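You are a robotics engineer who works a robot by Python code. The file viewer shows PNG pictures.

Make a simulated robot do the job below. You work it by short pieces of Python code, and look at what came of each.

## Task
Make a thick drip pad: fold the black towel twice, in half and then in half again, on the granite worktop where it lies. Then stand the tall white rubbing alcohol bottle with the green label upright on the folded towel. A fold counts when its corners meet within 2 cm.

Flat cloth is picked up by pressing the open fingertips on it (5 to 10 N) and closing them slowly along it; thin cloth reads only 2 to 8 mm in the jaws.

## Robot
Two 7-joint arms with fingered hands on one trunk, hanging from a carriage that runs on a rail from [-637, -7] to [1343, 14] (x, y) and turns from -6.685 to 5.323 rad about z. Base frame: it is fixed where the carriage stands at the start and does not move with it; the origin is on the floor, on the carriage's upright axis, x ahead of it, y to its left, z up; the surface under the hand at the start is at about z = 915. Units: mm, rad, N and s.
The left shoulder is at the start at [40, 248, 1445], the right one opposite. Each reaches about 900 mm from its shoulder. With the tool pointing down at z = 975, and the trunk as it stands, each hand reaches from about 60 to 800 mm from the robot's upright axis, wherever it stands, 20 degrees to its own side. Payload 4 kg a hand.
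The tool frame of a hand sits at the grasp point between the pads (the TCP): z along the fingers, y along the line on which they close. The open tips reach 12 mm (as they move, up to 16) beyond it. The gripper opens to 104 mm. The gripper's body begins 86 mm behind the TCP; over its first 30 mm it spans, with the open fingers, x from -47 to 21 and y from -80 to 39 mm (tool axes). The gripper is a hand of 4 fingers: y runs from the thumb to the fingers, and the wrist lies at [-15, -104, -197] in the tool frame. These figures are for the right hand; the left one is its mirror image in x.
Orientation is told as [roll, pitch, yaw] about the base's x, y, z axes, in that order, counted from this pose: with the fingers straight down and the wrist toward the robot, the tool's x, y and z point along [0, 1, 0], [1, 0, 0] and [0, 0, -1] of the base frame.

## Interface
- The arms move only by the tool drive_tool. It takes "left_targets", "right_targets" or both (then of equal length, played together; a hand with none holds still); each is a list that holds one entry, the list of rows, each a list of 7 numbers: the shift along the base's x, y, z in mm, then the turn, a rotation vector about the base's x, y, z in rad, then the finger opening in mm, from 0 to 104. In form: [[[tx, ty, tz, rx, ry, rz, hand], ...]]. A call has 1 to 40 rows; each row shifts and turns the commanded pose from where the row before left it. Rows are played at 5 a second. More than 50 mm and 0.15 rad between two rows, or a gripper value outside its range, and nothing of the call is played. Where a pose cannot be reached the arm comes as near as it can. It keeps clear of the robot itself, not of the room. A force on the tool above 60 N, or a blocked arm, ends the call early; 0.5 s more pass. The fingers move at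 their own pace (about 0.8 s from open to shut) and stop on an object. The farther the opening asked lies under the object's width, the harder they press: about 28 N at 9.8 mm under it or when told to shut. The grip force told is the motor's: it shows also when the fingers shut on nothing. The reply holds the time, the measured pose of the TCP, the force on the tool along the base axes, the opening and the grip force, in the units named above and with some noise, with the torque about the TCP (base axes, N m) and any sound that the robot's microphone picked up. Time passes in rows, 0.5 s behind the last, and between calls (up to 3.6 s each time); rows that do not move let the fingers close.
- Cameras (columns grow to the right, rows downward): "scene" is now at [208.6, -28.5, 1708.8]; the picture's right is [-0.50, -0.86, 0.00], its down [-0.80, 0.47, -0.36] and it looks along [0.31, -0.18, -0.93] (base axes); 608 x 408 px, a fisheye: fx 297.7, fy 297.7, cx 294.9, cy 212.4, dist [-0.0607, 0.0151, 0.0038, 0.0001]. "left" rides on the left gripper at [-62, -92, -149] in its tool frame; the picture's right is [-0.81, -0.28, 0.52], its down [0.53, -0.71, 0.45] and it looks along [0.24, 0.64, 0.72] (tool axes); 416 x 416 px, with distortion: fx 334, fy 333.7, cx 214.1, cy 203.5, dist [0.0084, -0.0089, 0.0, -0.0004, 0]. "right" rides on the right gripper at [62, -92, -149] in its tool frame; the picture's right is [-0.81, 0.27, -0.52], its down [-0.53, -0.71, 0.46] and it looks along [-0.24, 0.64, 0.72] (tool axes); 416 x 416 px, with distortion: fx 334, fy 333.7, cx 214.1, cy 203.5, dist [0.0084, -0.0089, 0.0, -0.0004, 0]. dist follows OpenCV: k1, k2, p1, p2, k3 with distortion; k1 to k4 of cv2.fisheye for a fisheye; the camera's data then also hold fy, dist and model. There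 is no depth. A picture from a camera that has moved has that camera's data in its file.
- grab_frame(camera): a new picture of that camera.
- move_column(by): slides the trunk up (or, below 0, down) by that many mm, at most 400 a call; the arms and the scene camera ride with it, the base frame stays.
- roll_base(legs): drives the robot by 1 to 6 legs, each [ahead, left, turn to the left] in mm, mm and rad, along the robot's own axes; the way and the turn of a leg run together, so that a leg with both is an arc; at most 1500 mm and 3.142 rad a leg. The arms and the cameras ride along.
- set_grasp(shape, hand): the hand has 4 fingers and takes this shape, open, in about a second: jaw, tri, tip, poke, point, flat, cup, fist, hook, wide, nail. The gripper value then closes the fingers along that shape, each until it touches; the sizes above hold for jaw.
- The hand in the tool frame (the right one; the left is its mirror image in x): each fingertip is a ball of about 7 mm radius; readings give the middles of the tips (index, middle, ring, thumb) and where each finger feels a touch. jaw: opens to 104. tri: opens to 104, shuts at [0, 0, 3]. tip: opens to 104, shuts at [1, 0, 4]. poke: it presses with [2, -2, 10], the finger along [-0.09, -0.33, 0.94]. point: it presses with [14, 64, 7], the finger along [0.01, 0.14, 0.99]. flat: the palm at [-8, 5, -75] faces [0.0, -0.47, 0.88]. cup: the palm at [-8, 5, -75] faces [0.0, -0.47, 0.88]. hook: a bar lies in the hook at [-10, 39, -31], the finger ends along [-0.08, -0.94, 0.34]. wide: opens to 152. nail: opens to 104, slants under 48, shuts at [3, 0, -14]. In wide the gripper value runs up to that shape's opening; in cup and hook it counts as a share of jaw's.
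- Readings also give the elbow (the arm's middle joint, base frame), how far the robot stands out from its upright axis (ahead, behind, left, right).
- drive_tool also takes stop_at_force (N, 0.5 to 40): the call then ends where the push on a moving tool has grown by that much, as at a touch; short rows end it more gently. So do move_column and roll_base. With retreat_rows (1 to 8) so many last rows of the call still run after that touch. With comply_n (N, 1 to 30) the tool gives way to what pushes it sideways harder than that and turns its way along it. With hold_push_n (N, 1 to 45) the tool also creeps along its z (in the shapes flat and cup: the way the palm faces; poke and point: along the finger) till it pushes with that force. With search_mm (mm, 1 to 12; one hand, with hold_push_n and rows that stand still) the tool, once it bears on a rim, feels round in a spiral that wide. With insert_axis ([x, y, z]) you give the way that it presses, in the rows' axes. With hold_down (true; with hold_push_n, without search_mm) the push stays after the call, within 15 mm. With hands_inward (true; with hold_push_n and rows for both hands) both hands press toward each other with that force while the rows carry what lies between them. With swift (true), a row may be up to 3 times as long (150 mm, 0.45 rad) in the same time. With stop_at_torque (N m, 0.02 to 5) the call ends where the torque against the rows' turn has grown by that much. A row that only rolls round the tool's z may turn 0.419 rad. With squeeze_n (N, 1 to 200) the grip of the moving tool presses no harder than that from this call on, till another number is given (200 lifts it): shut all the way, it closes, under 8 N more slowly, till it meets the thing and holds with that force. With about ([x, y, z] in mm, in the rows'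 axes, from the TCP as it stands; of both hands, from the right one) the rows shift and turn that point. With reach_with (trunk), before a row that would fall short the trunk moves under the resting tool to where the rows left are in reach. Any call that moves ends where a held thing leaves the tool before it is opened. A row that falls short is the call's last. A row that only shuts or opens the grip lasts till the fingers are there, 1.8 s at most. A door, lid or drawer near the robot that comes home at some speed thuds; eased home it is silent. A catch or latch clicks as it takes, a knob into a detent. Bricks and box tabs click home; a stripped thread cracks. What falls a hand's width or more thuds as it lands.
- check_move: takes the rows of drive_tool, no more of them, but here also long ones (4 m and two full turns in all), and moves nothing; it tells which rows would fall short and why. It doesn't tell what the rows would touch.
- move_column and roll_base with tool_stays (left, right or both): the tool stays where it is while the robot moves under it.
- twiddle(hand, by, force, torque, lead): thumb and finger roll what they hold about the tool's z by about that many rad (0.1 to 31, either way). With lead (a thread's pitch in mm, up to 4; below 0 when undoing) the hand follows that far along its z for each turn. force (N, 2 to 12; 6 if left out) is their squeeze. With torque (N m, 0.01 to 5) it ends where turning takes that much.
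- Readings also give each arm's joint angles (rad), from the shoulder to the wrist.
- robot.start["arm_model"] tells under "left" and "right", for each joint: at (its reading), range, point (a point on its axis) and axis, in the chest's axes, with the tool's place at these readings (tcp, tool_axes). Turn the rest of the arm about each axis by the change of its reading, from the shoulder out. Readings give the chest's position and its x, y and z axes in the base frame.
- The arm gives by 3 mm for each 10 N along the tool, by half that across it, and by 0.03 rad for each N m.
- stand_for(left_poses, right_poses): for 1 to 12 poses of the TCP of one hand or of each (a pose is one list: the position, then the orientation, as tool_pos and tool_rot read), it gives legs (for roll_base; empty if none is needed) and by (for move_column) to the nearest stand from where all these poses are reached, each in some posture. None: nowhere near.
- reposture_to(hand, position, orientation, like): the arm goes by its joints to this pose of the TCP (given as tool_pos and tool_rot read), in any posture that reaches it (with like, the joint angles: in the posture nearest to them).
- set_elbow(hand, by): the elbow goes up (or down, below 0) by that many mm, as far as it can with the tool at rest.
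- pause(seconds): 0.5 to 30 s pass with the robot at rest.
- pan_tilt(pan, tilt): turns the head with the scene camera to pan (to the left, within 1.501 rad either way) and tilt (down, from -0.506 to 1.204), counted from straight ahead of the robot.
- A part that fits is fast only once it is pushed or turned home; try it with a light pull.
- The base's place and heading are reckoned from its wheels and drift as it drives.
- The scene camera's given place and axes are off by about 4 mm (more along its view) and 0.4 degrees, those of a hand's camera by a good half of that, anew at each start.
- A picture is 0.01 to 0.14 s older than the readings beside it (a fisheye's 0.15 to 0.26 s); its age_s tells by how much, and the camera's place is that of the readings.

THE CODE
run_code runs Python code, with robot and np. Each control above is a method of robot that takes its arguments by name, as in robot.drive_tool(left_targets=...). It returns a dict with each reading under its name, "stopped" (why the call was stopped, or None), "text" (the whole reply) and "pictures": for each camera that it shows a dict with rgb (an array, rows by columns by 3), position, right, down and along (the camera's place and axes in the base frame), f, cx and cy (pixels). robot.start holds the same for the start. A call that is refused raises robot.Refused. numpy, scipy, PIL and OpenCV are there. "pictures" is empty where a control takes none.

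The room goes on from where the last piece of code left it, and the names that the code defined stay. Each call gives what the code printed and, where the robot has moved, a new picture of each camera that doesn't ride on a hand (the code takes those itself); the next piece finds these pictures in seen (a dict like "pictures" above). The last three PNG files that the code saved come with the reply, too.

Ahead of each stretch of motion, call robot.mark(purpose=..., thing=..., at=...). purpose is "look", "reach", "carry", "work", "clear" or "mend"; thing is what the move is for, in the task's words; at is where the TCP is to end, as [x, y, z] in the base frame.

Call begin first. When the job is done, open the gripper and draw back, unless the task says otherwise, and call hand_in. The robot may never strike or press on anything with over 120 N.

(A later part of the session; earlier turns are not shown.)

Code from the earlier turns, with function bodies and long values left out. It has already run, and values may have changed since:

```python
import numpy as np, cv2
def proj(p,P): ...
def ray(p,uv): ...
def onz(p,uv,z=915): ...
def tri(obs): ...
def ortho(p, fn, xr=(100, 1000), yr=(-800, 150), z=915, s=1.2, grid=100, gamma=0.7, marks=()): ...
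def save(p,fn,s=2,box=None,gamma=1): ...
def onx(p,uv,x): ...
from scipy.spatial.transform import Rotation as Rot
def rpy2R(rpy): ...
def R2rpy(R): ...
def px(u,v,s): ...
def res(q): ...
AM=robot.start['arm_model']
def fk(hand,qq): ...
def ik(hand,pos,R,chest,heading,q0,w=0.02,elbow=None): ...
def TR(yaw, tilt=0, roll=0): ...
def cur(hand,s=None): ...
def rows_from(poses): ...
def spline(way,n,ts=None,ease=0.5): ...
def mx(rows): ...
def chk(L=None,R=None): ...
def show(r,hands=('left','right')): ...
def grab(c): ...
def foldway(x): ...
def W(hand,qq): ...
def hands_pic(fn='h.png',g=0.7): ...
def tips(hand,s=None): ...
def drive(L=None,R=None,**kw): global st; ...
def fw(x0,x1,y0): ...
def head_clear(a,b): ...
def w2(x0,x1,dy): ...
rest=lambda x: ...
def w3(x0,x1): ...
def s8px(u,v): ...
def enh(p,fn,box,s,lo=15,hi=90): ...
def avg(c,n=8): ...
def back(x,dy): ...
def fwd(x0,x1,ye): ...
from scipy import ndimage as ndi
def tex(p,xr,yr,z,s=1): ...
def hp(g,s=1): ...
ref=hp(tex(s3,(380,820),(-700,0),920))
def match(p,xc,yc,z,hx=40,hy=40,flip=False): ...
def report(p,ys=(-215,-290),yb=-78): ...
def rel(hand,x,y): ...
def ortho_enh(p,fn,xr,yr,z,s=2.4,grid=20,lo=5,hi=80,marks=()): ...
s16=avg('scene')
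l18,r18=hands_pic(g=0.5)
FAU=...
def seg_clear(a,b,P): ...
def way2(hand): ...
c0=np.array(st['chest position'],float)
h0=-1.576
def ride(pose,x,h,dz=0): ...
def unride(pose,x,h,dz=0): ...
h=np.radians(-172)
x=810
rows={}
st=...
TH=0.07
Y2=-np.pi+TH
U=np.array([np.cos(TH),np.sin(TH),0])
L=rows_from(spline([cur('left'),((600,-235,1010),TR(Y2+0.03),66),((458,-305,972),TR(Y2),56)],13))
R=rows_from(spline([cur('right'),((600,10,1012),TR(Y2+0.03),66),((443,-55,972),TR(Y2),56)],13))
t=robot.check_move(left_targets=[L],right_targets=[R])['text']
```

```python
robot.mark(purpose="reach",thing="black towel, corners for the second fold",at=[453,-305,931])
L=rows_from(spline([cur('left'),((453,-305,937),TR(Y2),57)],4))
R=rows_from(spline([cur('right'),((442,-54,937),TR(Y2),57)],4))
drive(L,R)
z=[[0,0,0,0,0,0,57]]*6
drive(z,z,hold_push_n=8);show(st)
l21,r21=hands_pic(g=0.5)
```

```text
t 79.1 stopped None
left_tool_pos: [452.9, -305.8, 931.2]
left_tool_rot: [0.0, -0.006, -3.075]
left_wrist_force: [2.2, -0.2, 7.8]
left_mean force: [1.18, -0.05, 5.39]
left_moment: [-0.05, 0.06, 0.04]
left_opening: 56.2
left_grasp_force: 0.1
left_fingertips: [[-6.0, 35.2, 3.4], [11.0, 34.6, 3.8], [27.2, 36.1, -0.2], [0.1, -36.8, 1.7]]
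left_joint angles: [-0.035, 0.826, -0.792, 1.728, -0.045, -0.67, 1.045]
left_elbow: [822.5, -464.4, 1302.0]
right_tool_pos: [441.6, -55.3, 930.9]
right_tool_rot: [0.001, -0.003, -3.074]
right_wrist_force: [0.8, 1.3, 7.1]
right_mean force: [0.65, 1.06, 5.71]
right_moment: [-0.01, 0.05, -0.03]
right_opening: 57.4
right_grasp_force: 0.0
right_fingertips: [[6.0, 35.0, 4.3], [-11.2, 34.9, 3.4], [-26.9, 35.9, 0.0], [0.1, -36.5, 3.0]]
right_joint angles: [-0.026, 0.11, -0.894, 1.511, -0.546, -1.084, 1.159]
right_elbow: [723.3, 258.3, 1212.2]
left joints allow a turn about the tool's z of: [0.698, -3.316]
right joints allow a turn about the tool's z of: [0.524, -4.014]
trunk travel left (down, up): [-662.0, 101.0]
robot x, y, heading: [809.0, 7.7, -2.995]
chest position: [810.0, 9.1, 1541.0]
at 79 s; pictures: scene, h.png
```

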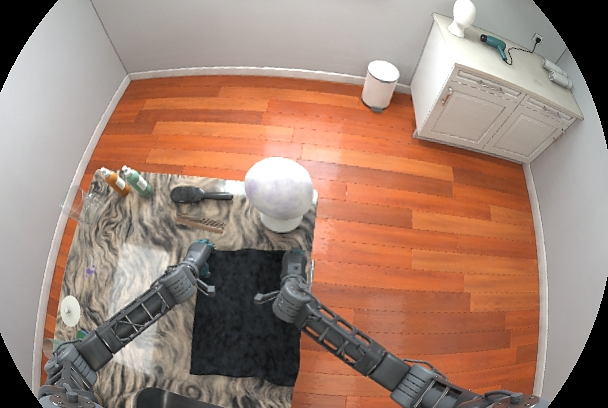

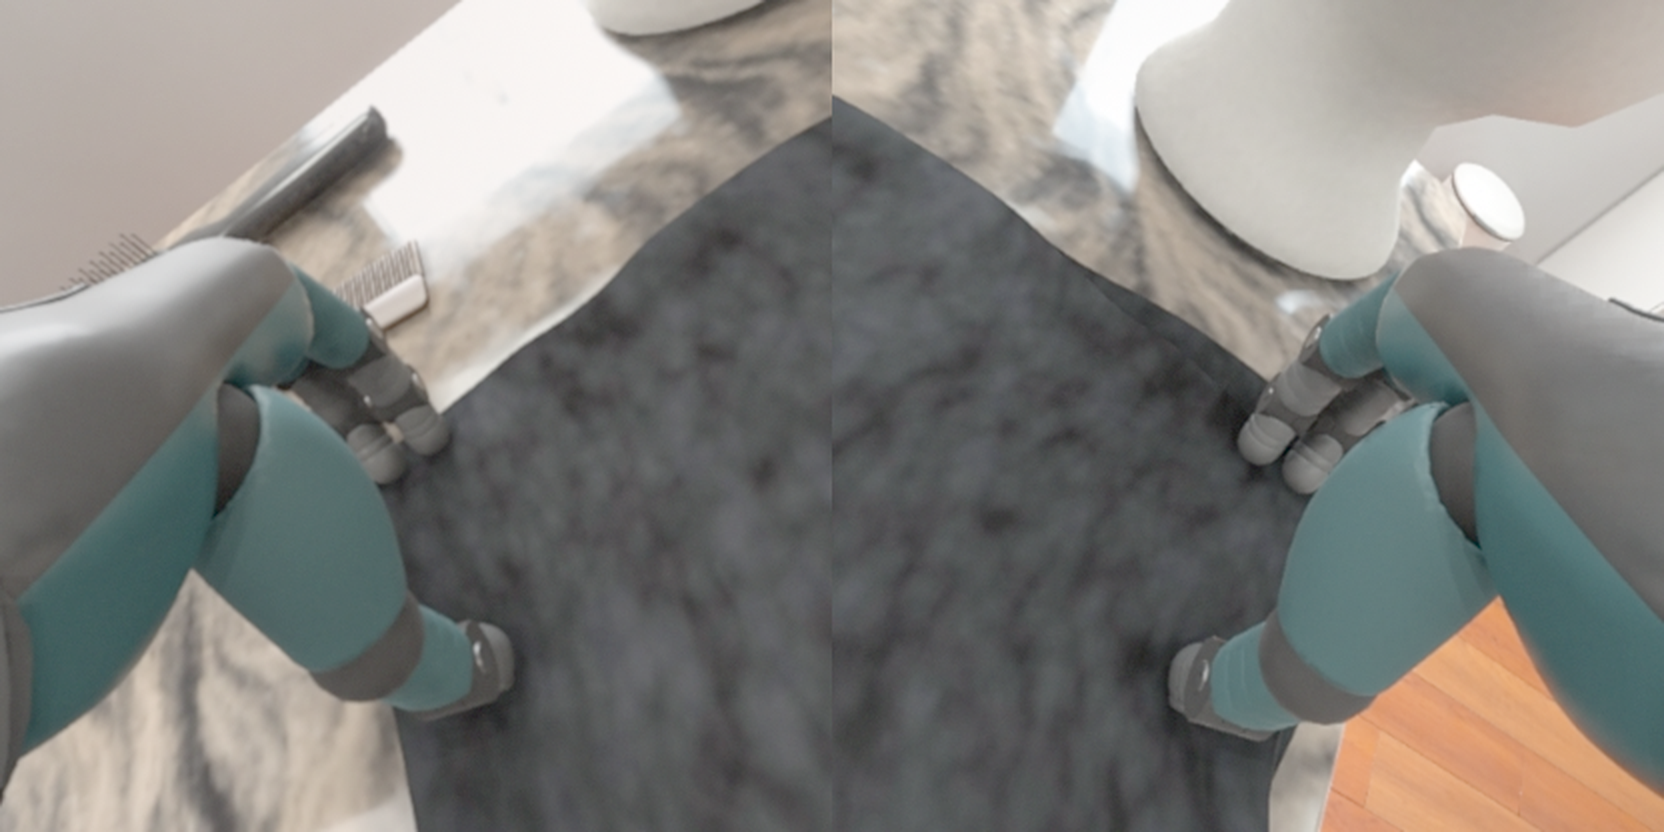

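```python
robot.mark(purpose="reach",thing="black towel, pinch both layers",at=[453,-306,930])
z=[[0,0,0,0,0,0,o] for o in (51,45,39,33,27,21,15,9,3,0,0,0)]
drive(z,z,hold_push_n=8);show(st)
l22,r22=hands_pic(g=0.5)
s22=avg('scene');ortho_enh(s22,'o22.png',(340,860),(-380,40),922,s=2.4)
```

```text
t 83.9 stopped None
left_tool_pos: [450.7, -304.9, 930.1]
left_tool_rot: [-0.004, -0.009, -3.077]
left_wrist_force: [-1.1, 1.2, 8.1]
left_mean force: [-0.36, 0.23, 7.62]
left_moment: [0.02, 0.07, -0.05]
left_opening: 11.2
left_grasp_force: 28.0
left_fingertips: [[-5.9, 14.2, 2.2], [11.7, 12.6, 3.5], [27.4, 8.7, 0.1], [-1.5, -6.5, -0.5]]
left_joint angles: [-0.035, 0.822, -0.791, 1.721, -0.047, -0.665, 1.044]
left_elbow: [822.1, -468.3, 1304.3]
right_tool_pos: [439.2, -57.3, 930.1]
right_tool_rot: [0.006, -0.011, -3.072]
right_wrist_force: [-0.7, -0.5, 7.6]
right_mean force: [-0.6, 0.06, 7.6]
right_moment: [0.03, 0.08, 0.05]
right_opening: 12.7
right_grasp_force: 27.9
right_fingertips: [[5.5, 14.6, 3.8], [-11.3, 13.0, 3.0], [-26.5, 8.4, 0.5], [0.9, -5.9, 0.6]]
right_joint angles: [-0.028, 0.11, -0.892, 1.506, -0.553, -1.07, 1.168]
right_elbow: [723.3, 258.3, 1212.2]
left joints allow a turn about the tool's z of: [0.698, -3.316]
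right joints allow a turn about the tool's z of: [0.524, -4.014]
trunk travel left (down, up): [-662.0, 101.0]
robot x, y, heading: [809.0, 7.7, -2.995]
chest position: [809.9, 9.3, 1540.9]
at 84 s; pictures: scene, h.png, o22.png
```

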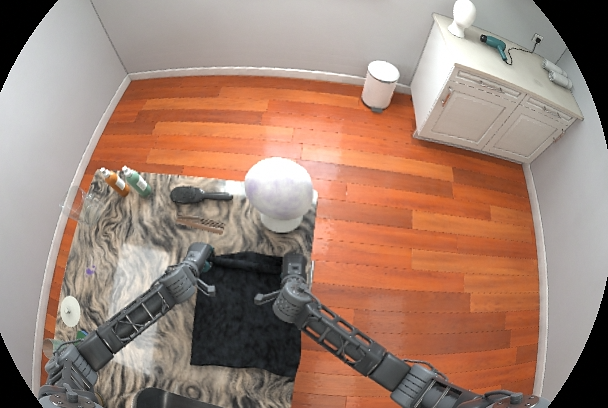

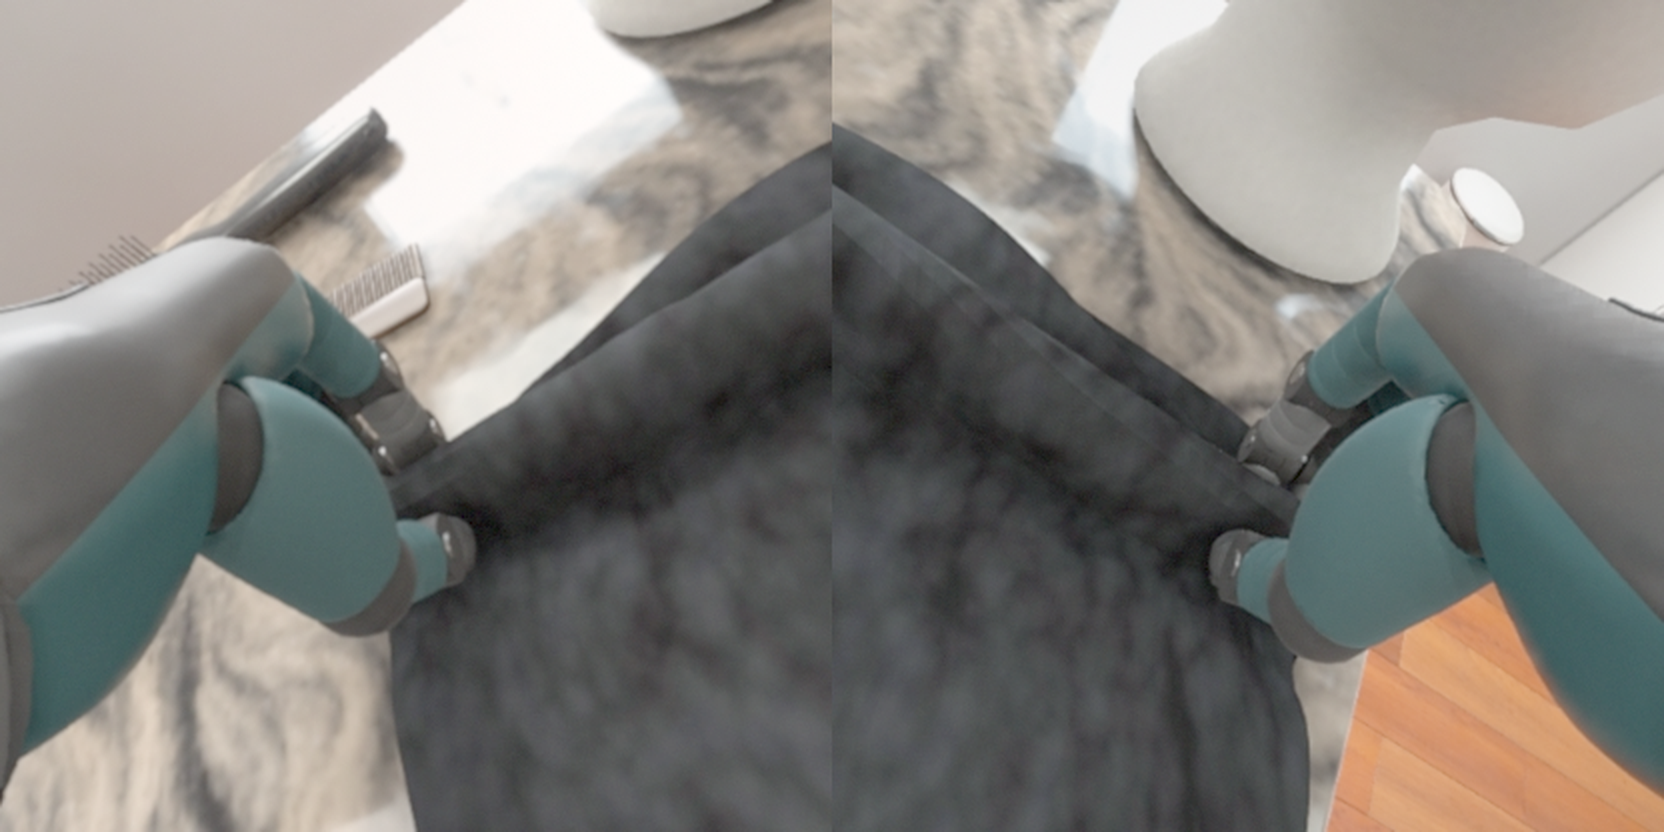

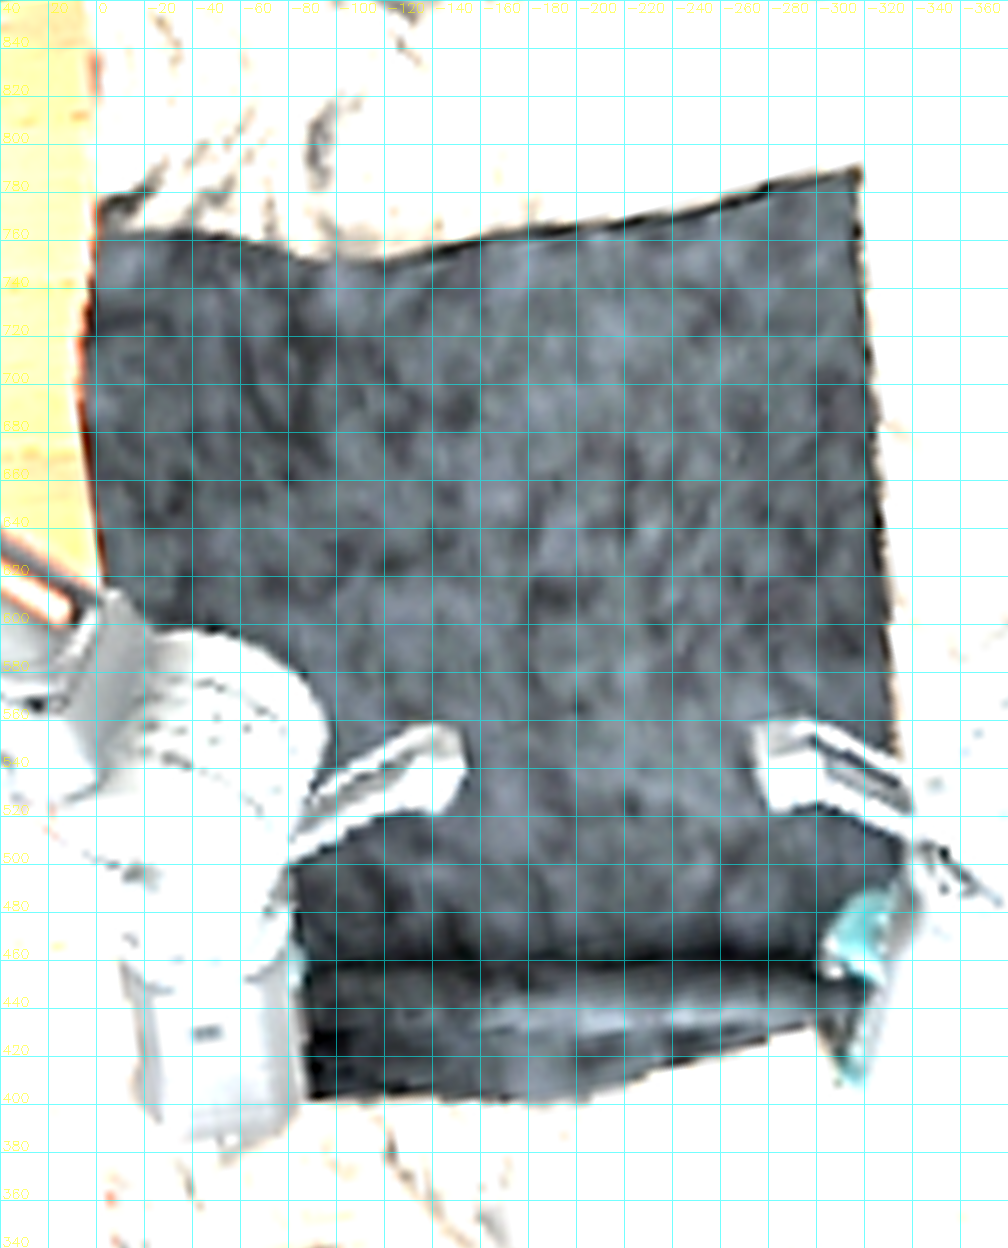

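```python
robot.mark(purpose="work",thing="black towel, second fold",at=[565,-298,1045])
def up(hand):
    c=cur(hand);p=c[0].copy();p[2]=0
    return [c[:2]+(0,)]+[(p+U*s+[0,0,z],TR(Y2,t),0) for s,z,t in [(10,950,0),(50,1002,0.06),(115,1045,0.2)]]
L=rows_from(spline(up('left'),10,ease=0.6));R=rows_from(spline(up('right'),10,ease=0.6));print(mx(L),mx(R))
drive(L,R);show(st)
l23,r23=hands_pic(g=0.5)
s23=avg('scene');enh(s23,'zs.png',(170,230,330,400),7,5,90)
```

```text
(np.float64(21.9), np.float64(0.037)) (np.float64(21.9), np.float64(0.037))
t 87.5 stopped None
left_tool_pos: [567.2, -298.3, 1038.9]
left_tool_rot: [0.003, -0.192, -3.07]
left_wrist_force: [-0.1, -0.1, 0.2]
left_moment: [0.01, 0.0, 0.04]
left_opening: 6.6
left_grasp_force: 28.1
left_fingertips: [[-11.1, 12.9, 4.0], [11.3, 10.9, 4.3], [28.5, 5.1, 0.2], [-4.8, -5.1, 0.9]]
left_joint angles: [-0.625, 1.134, -0.541, 2.251, -0.614, -0.784, 1.553]
left_elbow: [909.8, -517.3, 1405.4]
right_tool_pos: [555.9, -45.5, 1040.5]
right_tool_rot: [-0.002, -0.188, -3.064]
right_wrist_force: [-0.1, -0.4, -0.6]
right_moment: [0.01, -0.05, 0.06]
right_opening: 8.8
right_grasp_force: 28.2
right_fingertips: [[1.7, 15.2, 4.0], [-12.1, 13.1, 4.0], [-28.6, 7.3, 0.0], [0.0, -5.5, 0.4]]
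right_joint angles: [-0.3, 0.244, -1.082, 1.967, -0.934, -1.297, 1.248]
right_elbow: [805.5, 312.4, 1230.8]
left joints allow a turn about the tool's z of: [0.873, -2.443]
right joints allow a turn about the tool's z of: [0.873, -5.585]
trunk travel left (down, up): [-662.0, 101.0]
robot x, y, heading: [809.0, 7.7, -2.995]
chest position: [809.4, 8.7, 1541.9]
at 88 s; pictures: scene, h.png, zs.png
```

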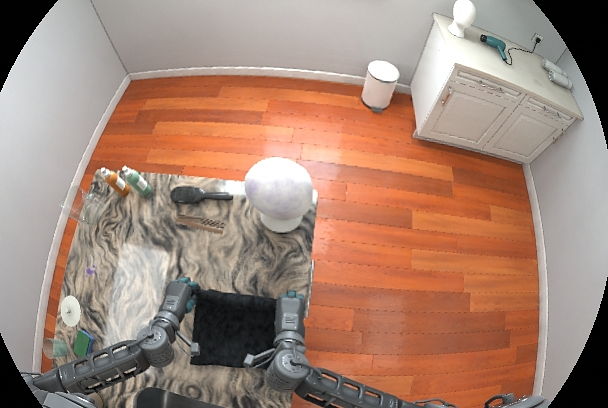

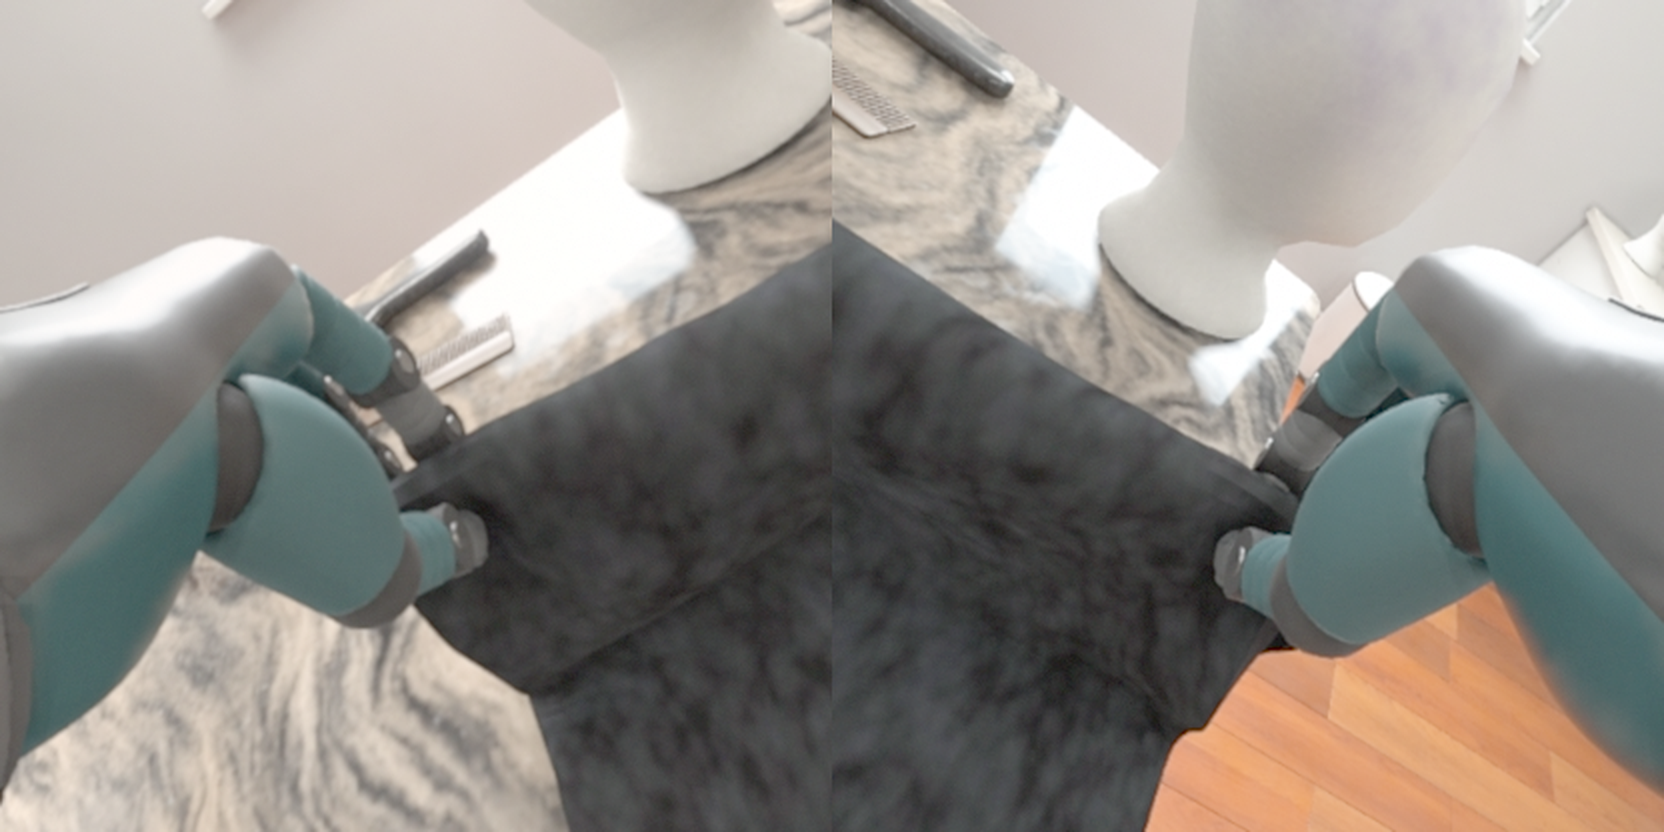

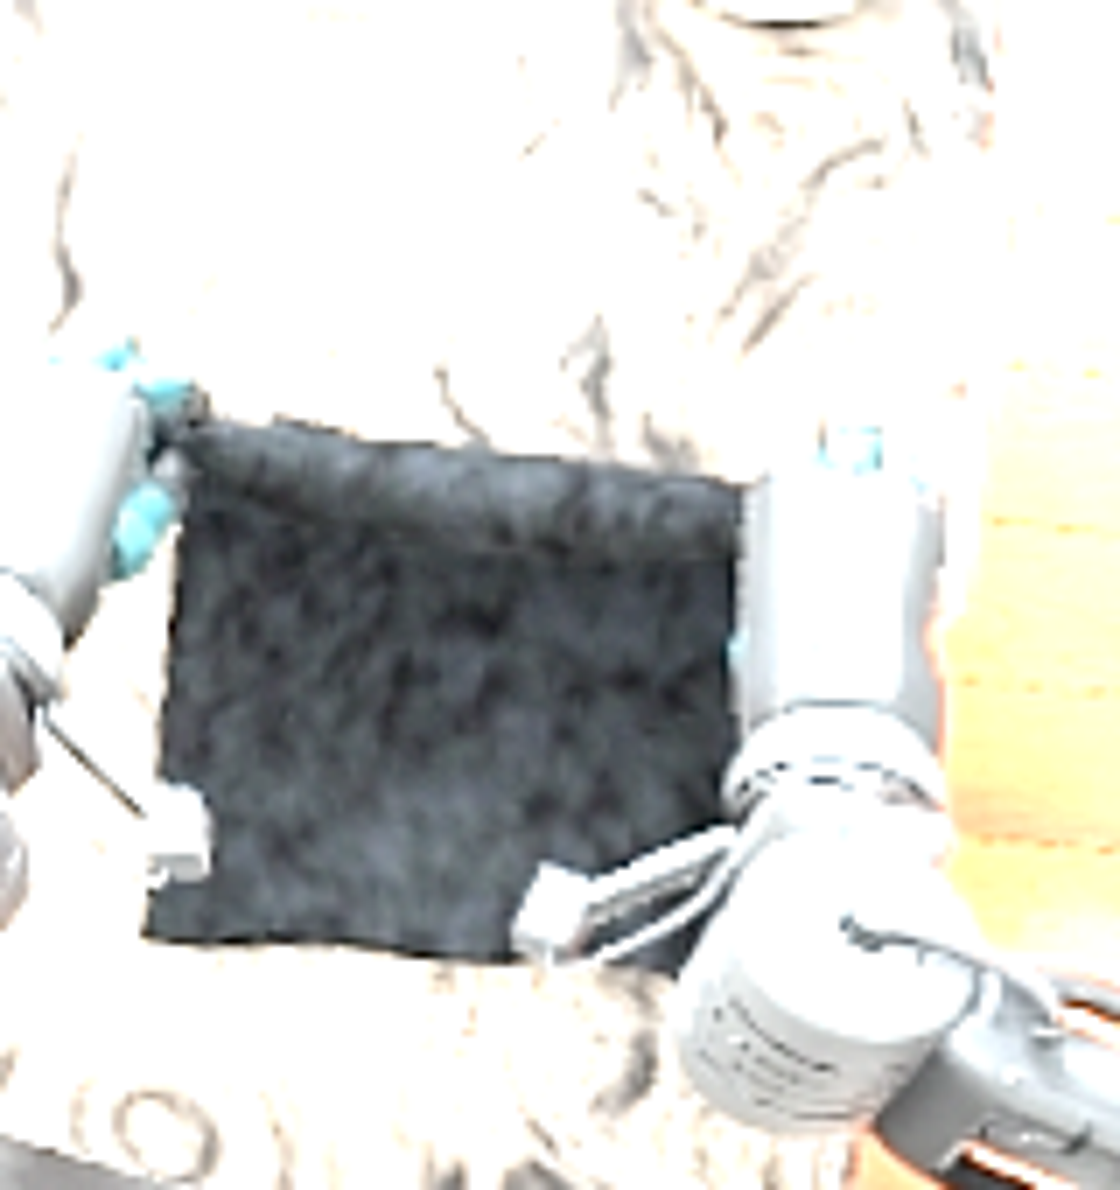

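```python
robot.mark(purpose="work",thing="black towel, second fold",at=[688,-290,968])
L=rows_from(spline([cur('left')[:2]+(0,),((625,-294,1025),TR(Y2,0.33),0),((688,-290,968),TR(Y2,0.45),0)],9,ease=0.6))
R=rows_from(spline([cur('right')[:2]+(0,),((608,-43,1026),TR(Y2,0.33),0),((665,-41,968),TR(Y2,0.45),0)],9,ease=0.6));print(mx(L),mx(R))
t=robot.check_move(left_targets=[L],right_targets=[R])['text'];print(t[:30])
if t.startswith('every'):
    drive(L,R);show(st)
    l24,r24=hands_pic(g=0.5)
    s24=avg('scene');enh(s24,'zs.png',(170,270,330,400),9,5,90)
    ortho_enh(s24,'o24.png',(520,840),(-380,40),928,s=3)
```

```text
(np.float64(20.5), np.float64(0.046)) (np.float64(19.2), np.float64(0.047))
every row is in reach
left fin
t 89.7 stopped None
left_tool_pos: [689.8, -290.6, 969.6]
left_tool_rot: [0.004, -0.446, -3.077]
left_wrist_force: [1.0, 0.3, -0.4]
left_moment: [-0.03, -0.03, -0.04]
left_opening: 3.9
left_grasp_force: 28.1
left_fingertips: [[-2.9, 16.5, 5.0], [11.2, 7.4, 3.5], [28.0, 4.4, 0.9], [-5.0, -2.9, 0.9]]
left_joint angles: [-0.862, 0.93, -0.653, 1.892, -1.674, -0.883, 2.299]
left_elbow: [981.9, -469.1, 1387.9]
right_tool_pos: [665.5, -43.6, 968.5]
right_tool_rot: [0.003, -0.452, -3.076]
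right_wrist_force: [0.3, 0.1, -1.0]
right_moment: [0.0, -0.06, 0.02]
right_opening: 8.5
right_grasp_force: 28.0
right_fingertips: [[2.0, 14.5, 4.6], [-11.0, 13.7, 4.4], [-28.6, 7.3, 0.0], [0.8, -4.7, -0.3]]
right_joint angles: [-0.386, 0.225, -1.304, 1.553, -1.471, -1.349, 1.826]
right_elbow: [844.3, 308.5, 1238.4]
left joints allow a turn about the tool's z of: [1.745, -2.967]
right joints allow a turn about the tool's z of: [1.047, -4.363]
trunk travel left (down, up): [-662.0, 101.0]
robot x, y, heading: [809.0, 7.7, -2.995]
chest position: [809.8, 9.6, 1540.5]
at 90 s; pictures: scene, h.png, zs.png, o24.png
```

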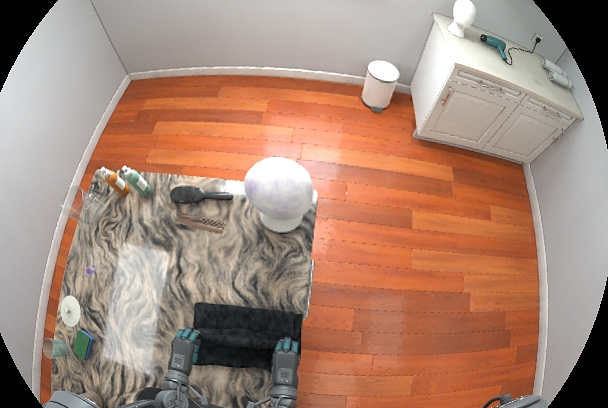

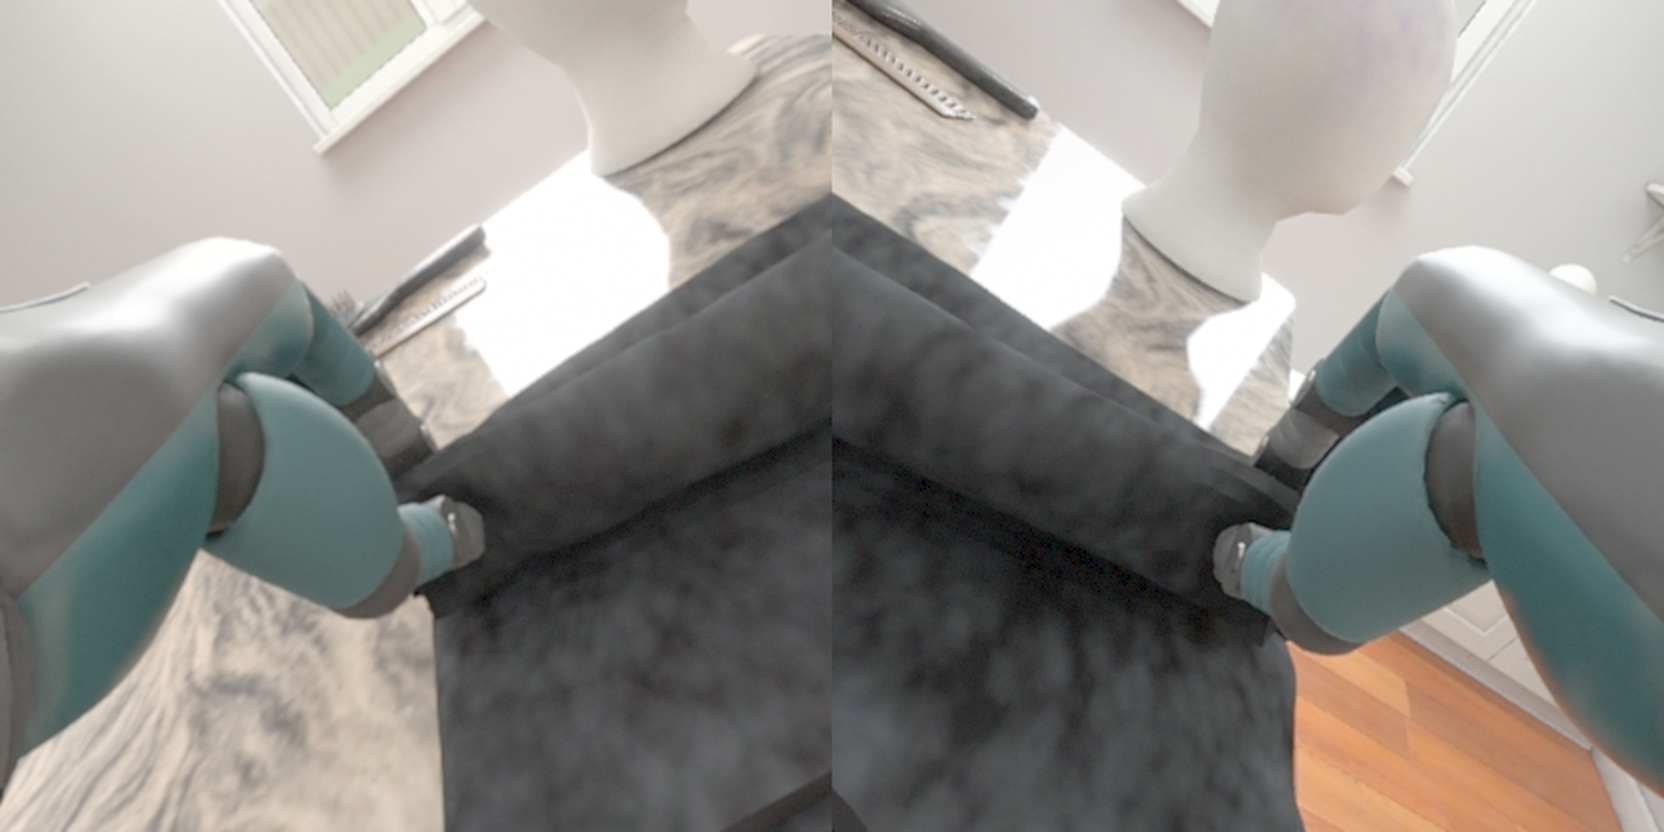

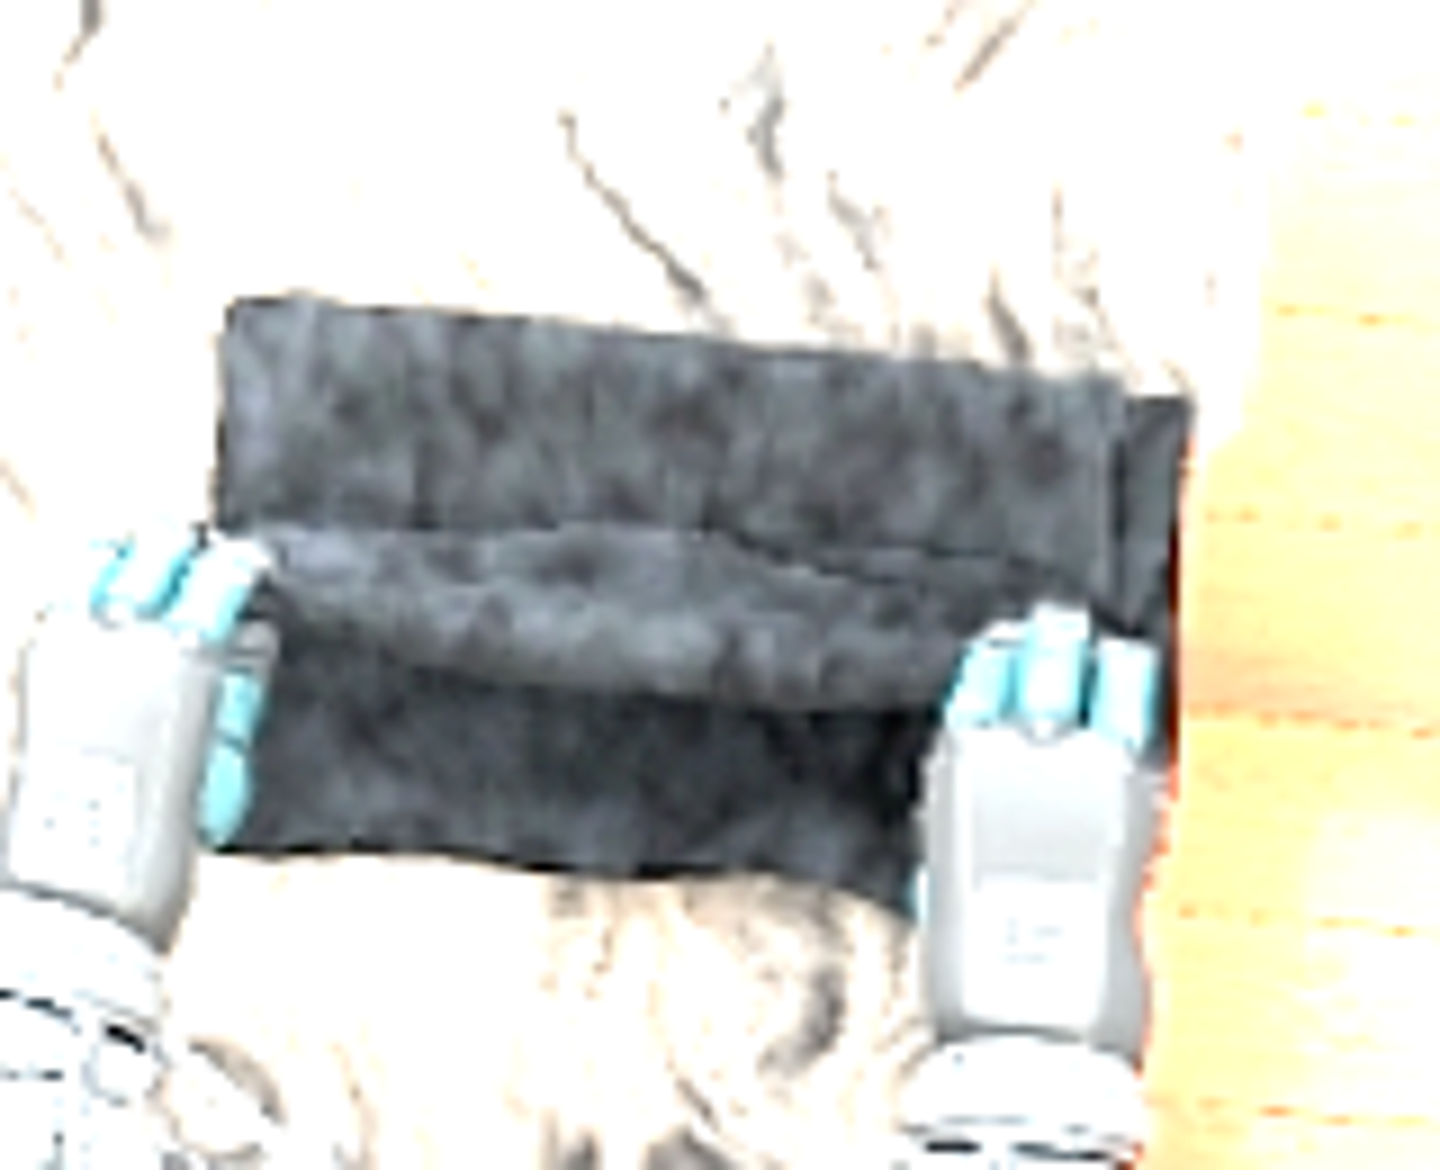

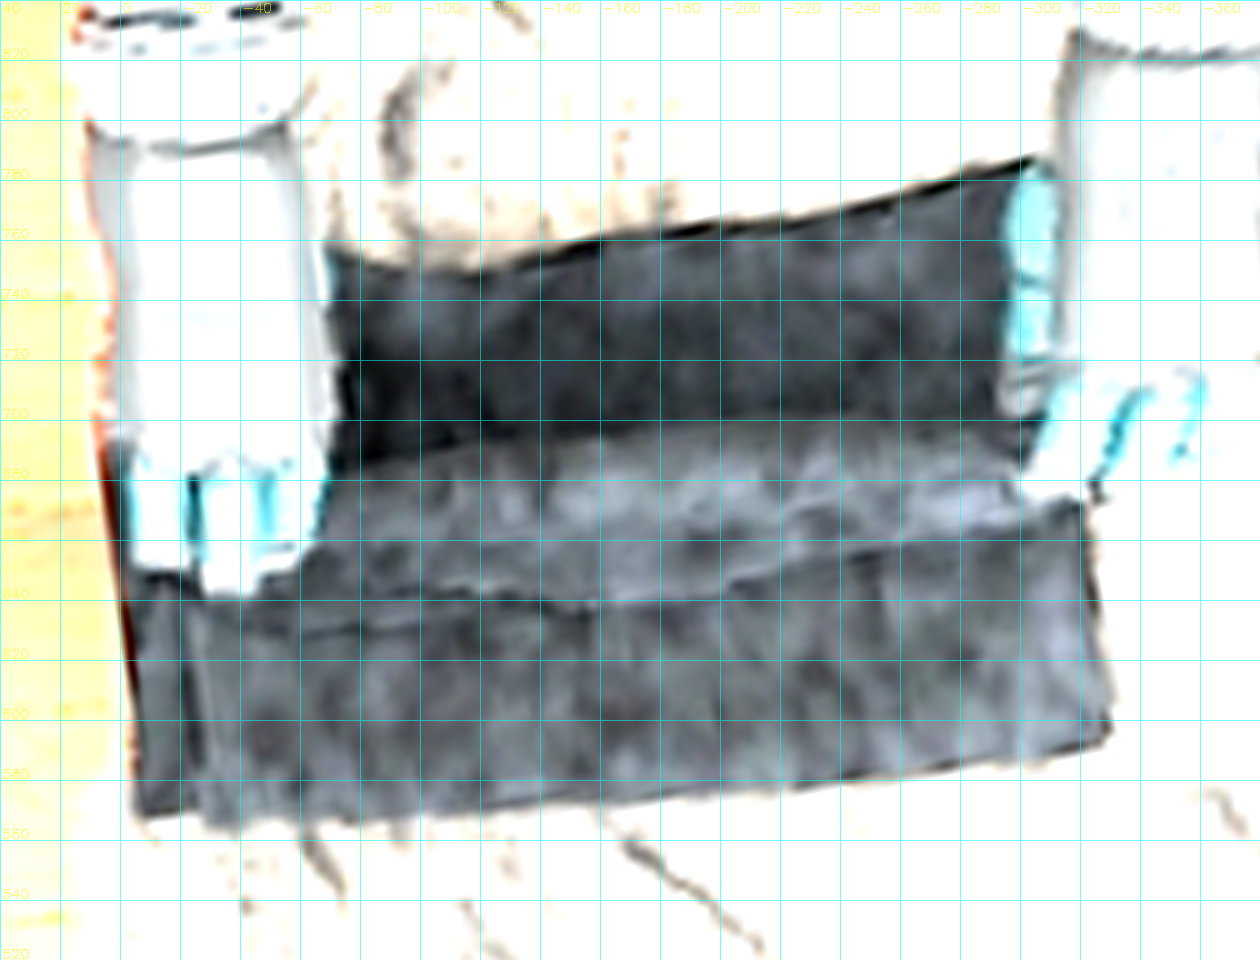

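```python
def patch(p,c,z,ang,flip,hx,hy,m=20):
    # patch in material axes (row -> -x_m, col -> -y_m); world = c + A*(dxm,dym)
    A=np.array([[np.cos(ang),-np.sin(ang)],[np.sin(ang),np.cos(ang)]])@np.diag(flip)
    dx=(hx+m)-np.arange(2*(hx+m));dy=(hy+m)-np.arange(2*(hy+m))
    DX,DY=np.meshgrid(dx,dy,indexing='ij');Wp=np.stack([DX.ravel(),DY.ravel()],1)@A.T+c
    uv=proj(p,np.c_[Wp,np.full(len(Wp),z)]).reshape(*DX.shape,2).astype(np.float32)
    g=cv2.remap(p['rgb'].astype(np.float32).mean(2),uv[...,0],uv[...,1],cv2.INTER_CUBIC)
    inner=g[m:-m,m:-m];g=np.clip(g,0,np.percentile(inner,99))
    return np.ascontiguousarray((ndi.gaussian_filter(g,1.0)-ndi.gaussian_filter(g,9))[m:-m,m:-m]),A
def match2(p,c,z,flip,hx,hy,angs,box=None):
    best=None
    for a in angs:
        t,A=patch(p,np.array(c,float),z,a,flip,hx,hy)
        m=cv2.matchTemplate(ref,t,cv2.TM_CCOEFF_NORMED)
        if box:
            xm=820-(np.arange(m.shape[0])+hx);ym=-(np.arange(m.shape[1])+hy)
            m=m*((xm>=box[0])&(xm<=box[1]))[:,None]*((ym>=box[2])&(ym<=box[3]))[None]
        i,j=np.unravel_index(m.argmax(),m.shape)
        if best is None or m.max()>best[0]: best=(float(m.max()),a,np.array([820-(i+hx),-(j+hy)],float),A)
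    sc,a,mat,A=best
    return sc,a,mat,(lambda q:np.array(c)+A@(np.array(q,float)-mat))
angs=np.arange(-0.04,0.22,0.02)
for c in [(602,-80),(607,-150),(615,-215),(625,-275)]:
    sc,a,mat,f=match2(s24,c,940,(-1,1),20,38,angs,box=(450,620,-340,-20))
    print(c,round(sc,2),round(a,2),mat,'A->',np.round(f((398,-16))),'P2->',np.round(f((403,-340))))
```

```text
(602, -80) 0.92 0.02 [560. -86.] A-> [763.  -7.] P2-> [ 764. -331.]
(607, -150) 0.87 0.04 [ 557. -158.] A-> [760.  -2.] P2-> [ 768. -326.]
(615, -215) 0.89 0.06 [ 552. -224.] A-> [756.   2.] P2-> [ 771. -322.]
(625, -275) 0.79 0.2 [ 552. -287.] A-> [722.  21.] P2-> [ 782. -297.]
at 90 s; pictures: none, as the robot has not moved
```

```python
robot.mark(purpose="work",thing="black towel, second fold",at=[701,-290,955])
def rel2(hand,adv):
    c=cur(hand);p=c[0].copy();p[2]=0
    return rows_from([c[:2]+(0,)]+[(p+U*(s+adv)+[0,0,z],TR(Y2,0.45),o) for s,z,o in [(1,963,0),(4,956,0),(6,956,20),(10,958,36),(18,964,38),(24,976,40),(25,984,40)]])
drive(rel2('left',8),rel2('right',0));show(st)
l25,r25=hands_pic(g=0.5)
s25=avg('scene');enh(s25,'zs.png',(170,270,330,400),9,5,90)
ortho_enh(s25,'o25.png',(520,840),(-380,40),932,s=3)
```

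```text
t 91.9 stopped None
left_tool_pos: [722.4, -287.1, 983.9]
left_tool_rot: [-0.003, -0.453, -3.065]
left_wrist_force: [0.5, 0.0, 0.9]
left_moment: [-0.01, 0.02, -0.05]
left_opening: 39.7
left_grasp_force: 0.1
left_fingertips: [[-5.3, 26.9, 3.7], [11.1, 27.0, 3.8], [28.0, 25.9, 1.3], [-0.2, -28.2, 3.0]]
left_joint angles: [-0.922, 0.983, -0.698, 1.925, -1.702, -0.988, 2.33]
left_elbow: [979.9, -478.4, 1400.6]
right_tool_pos: [689.7, -39.7, 984.0]
right_tool_rot: [-0.007, -0.45, -3.076]
right_wrist_force: [-0.2, -0.1, -0.5]
right_moment: [-0.01, 0.02, 0.0]
right_opening: 40.0
right_grasp_force: 0.1
right_fingertips: [[5.9, 26.9, 3.0], [-11.0, 26.9, 3.8], [-27.5, 27.3, -0.4], [-0.2, -28.4, 2.6]]
right_joint angles: [-0.433, 0.239, -1.33, 1.597, -1.506, -1.391, 1.799]
right_elbow: [854.4, 314.0, 1241.8]
left joints allow a turn about the tool's z of: [3.665, -3.316]
right joints allow a turn about the tool's z of: [1.047, -4.363]
trunk travel left (down, up): [-662.0, 101.0]
robot x, y, heading: [809.0, 7.7, -2.995]
chest position: [810.5, 8.4, 1538.7]
at 92 s; pictures: scene, h.png, zs.png, o25.png
```

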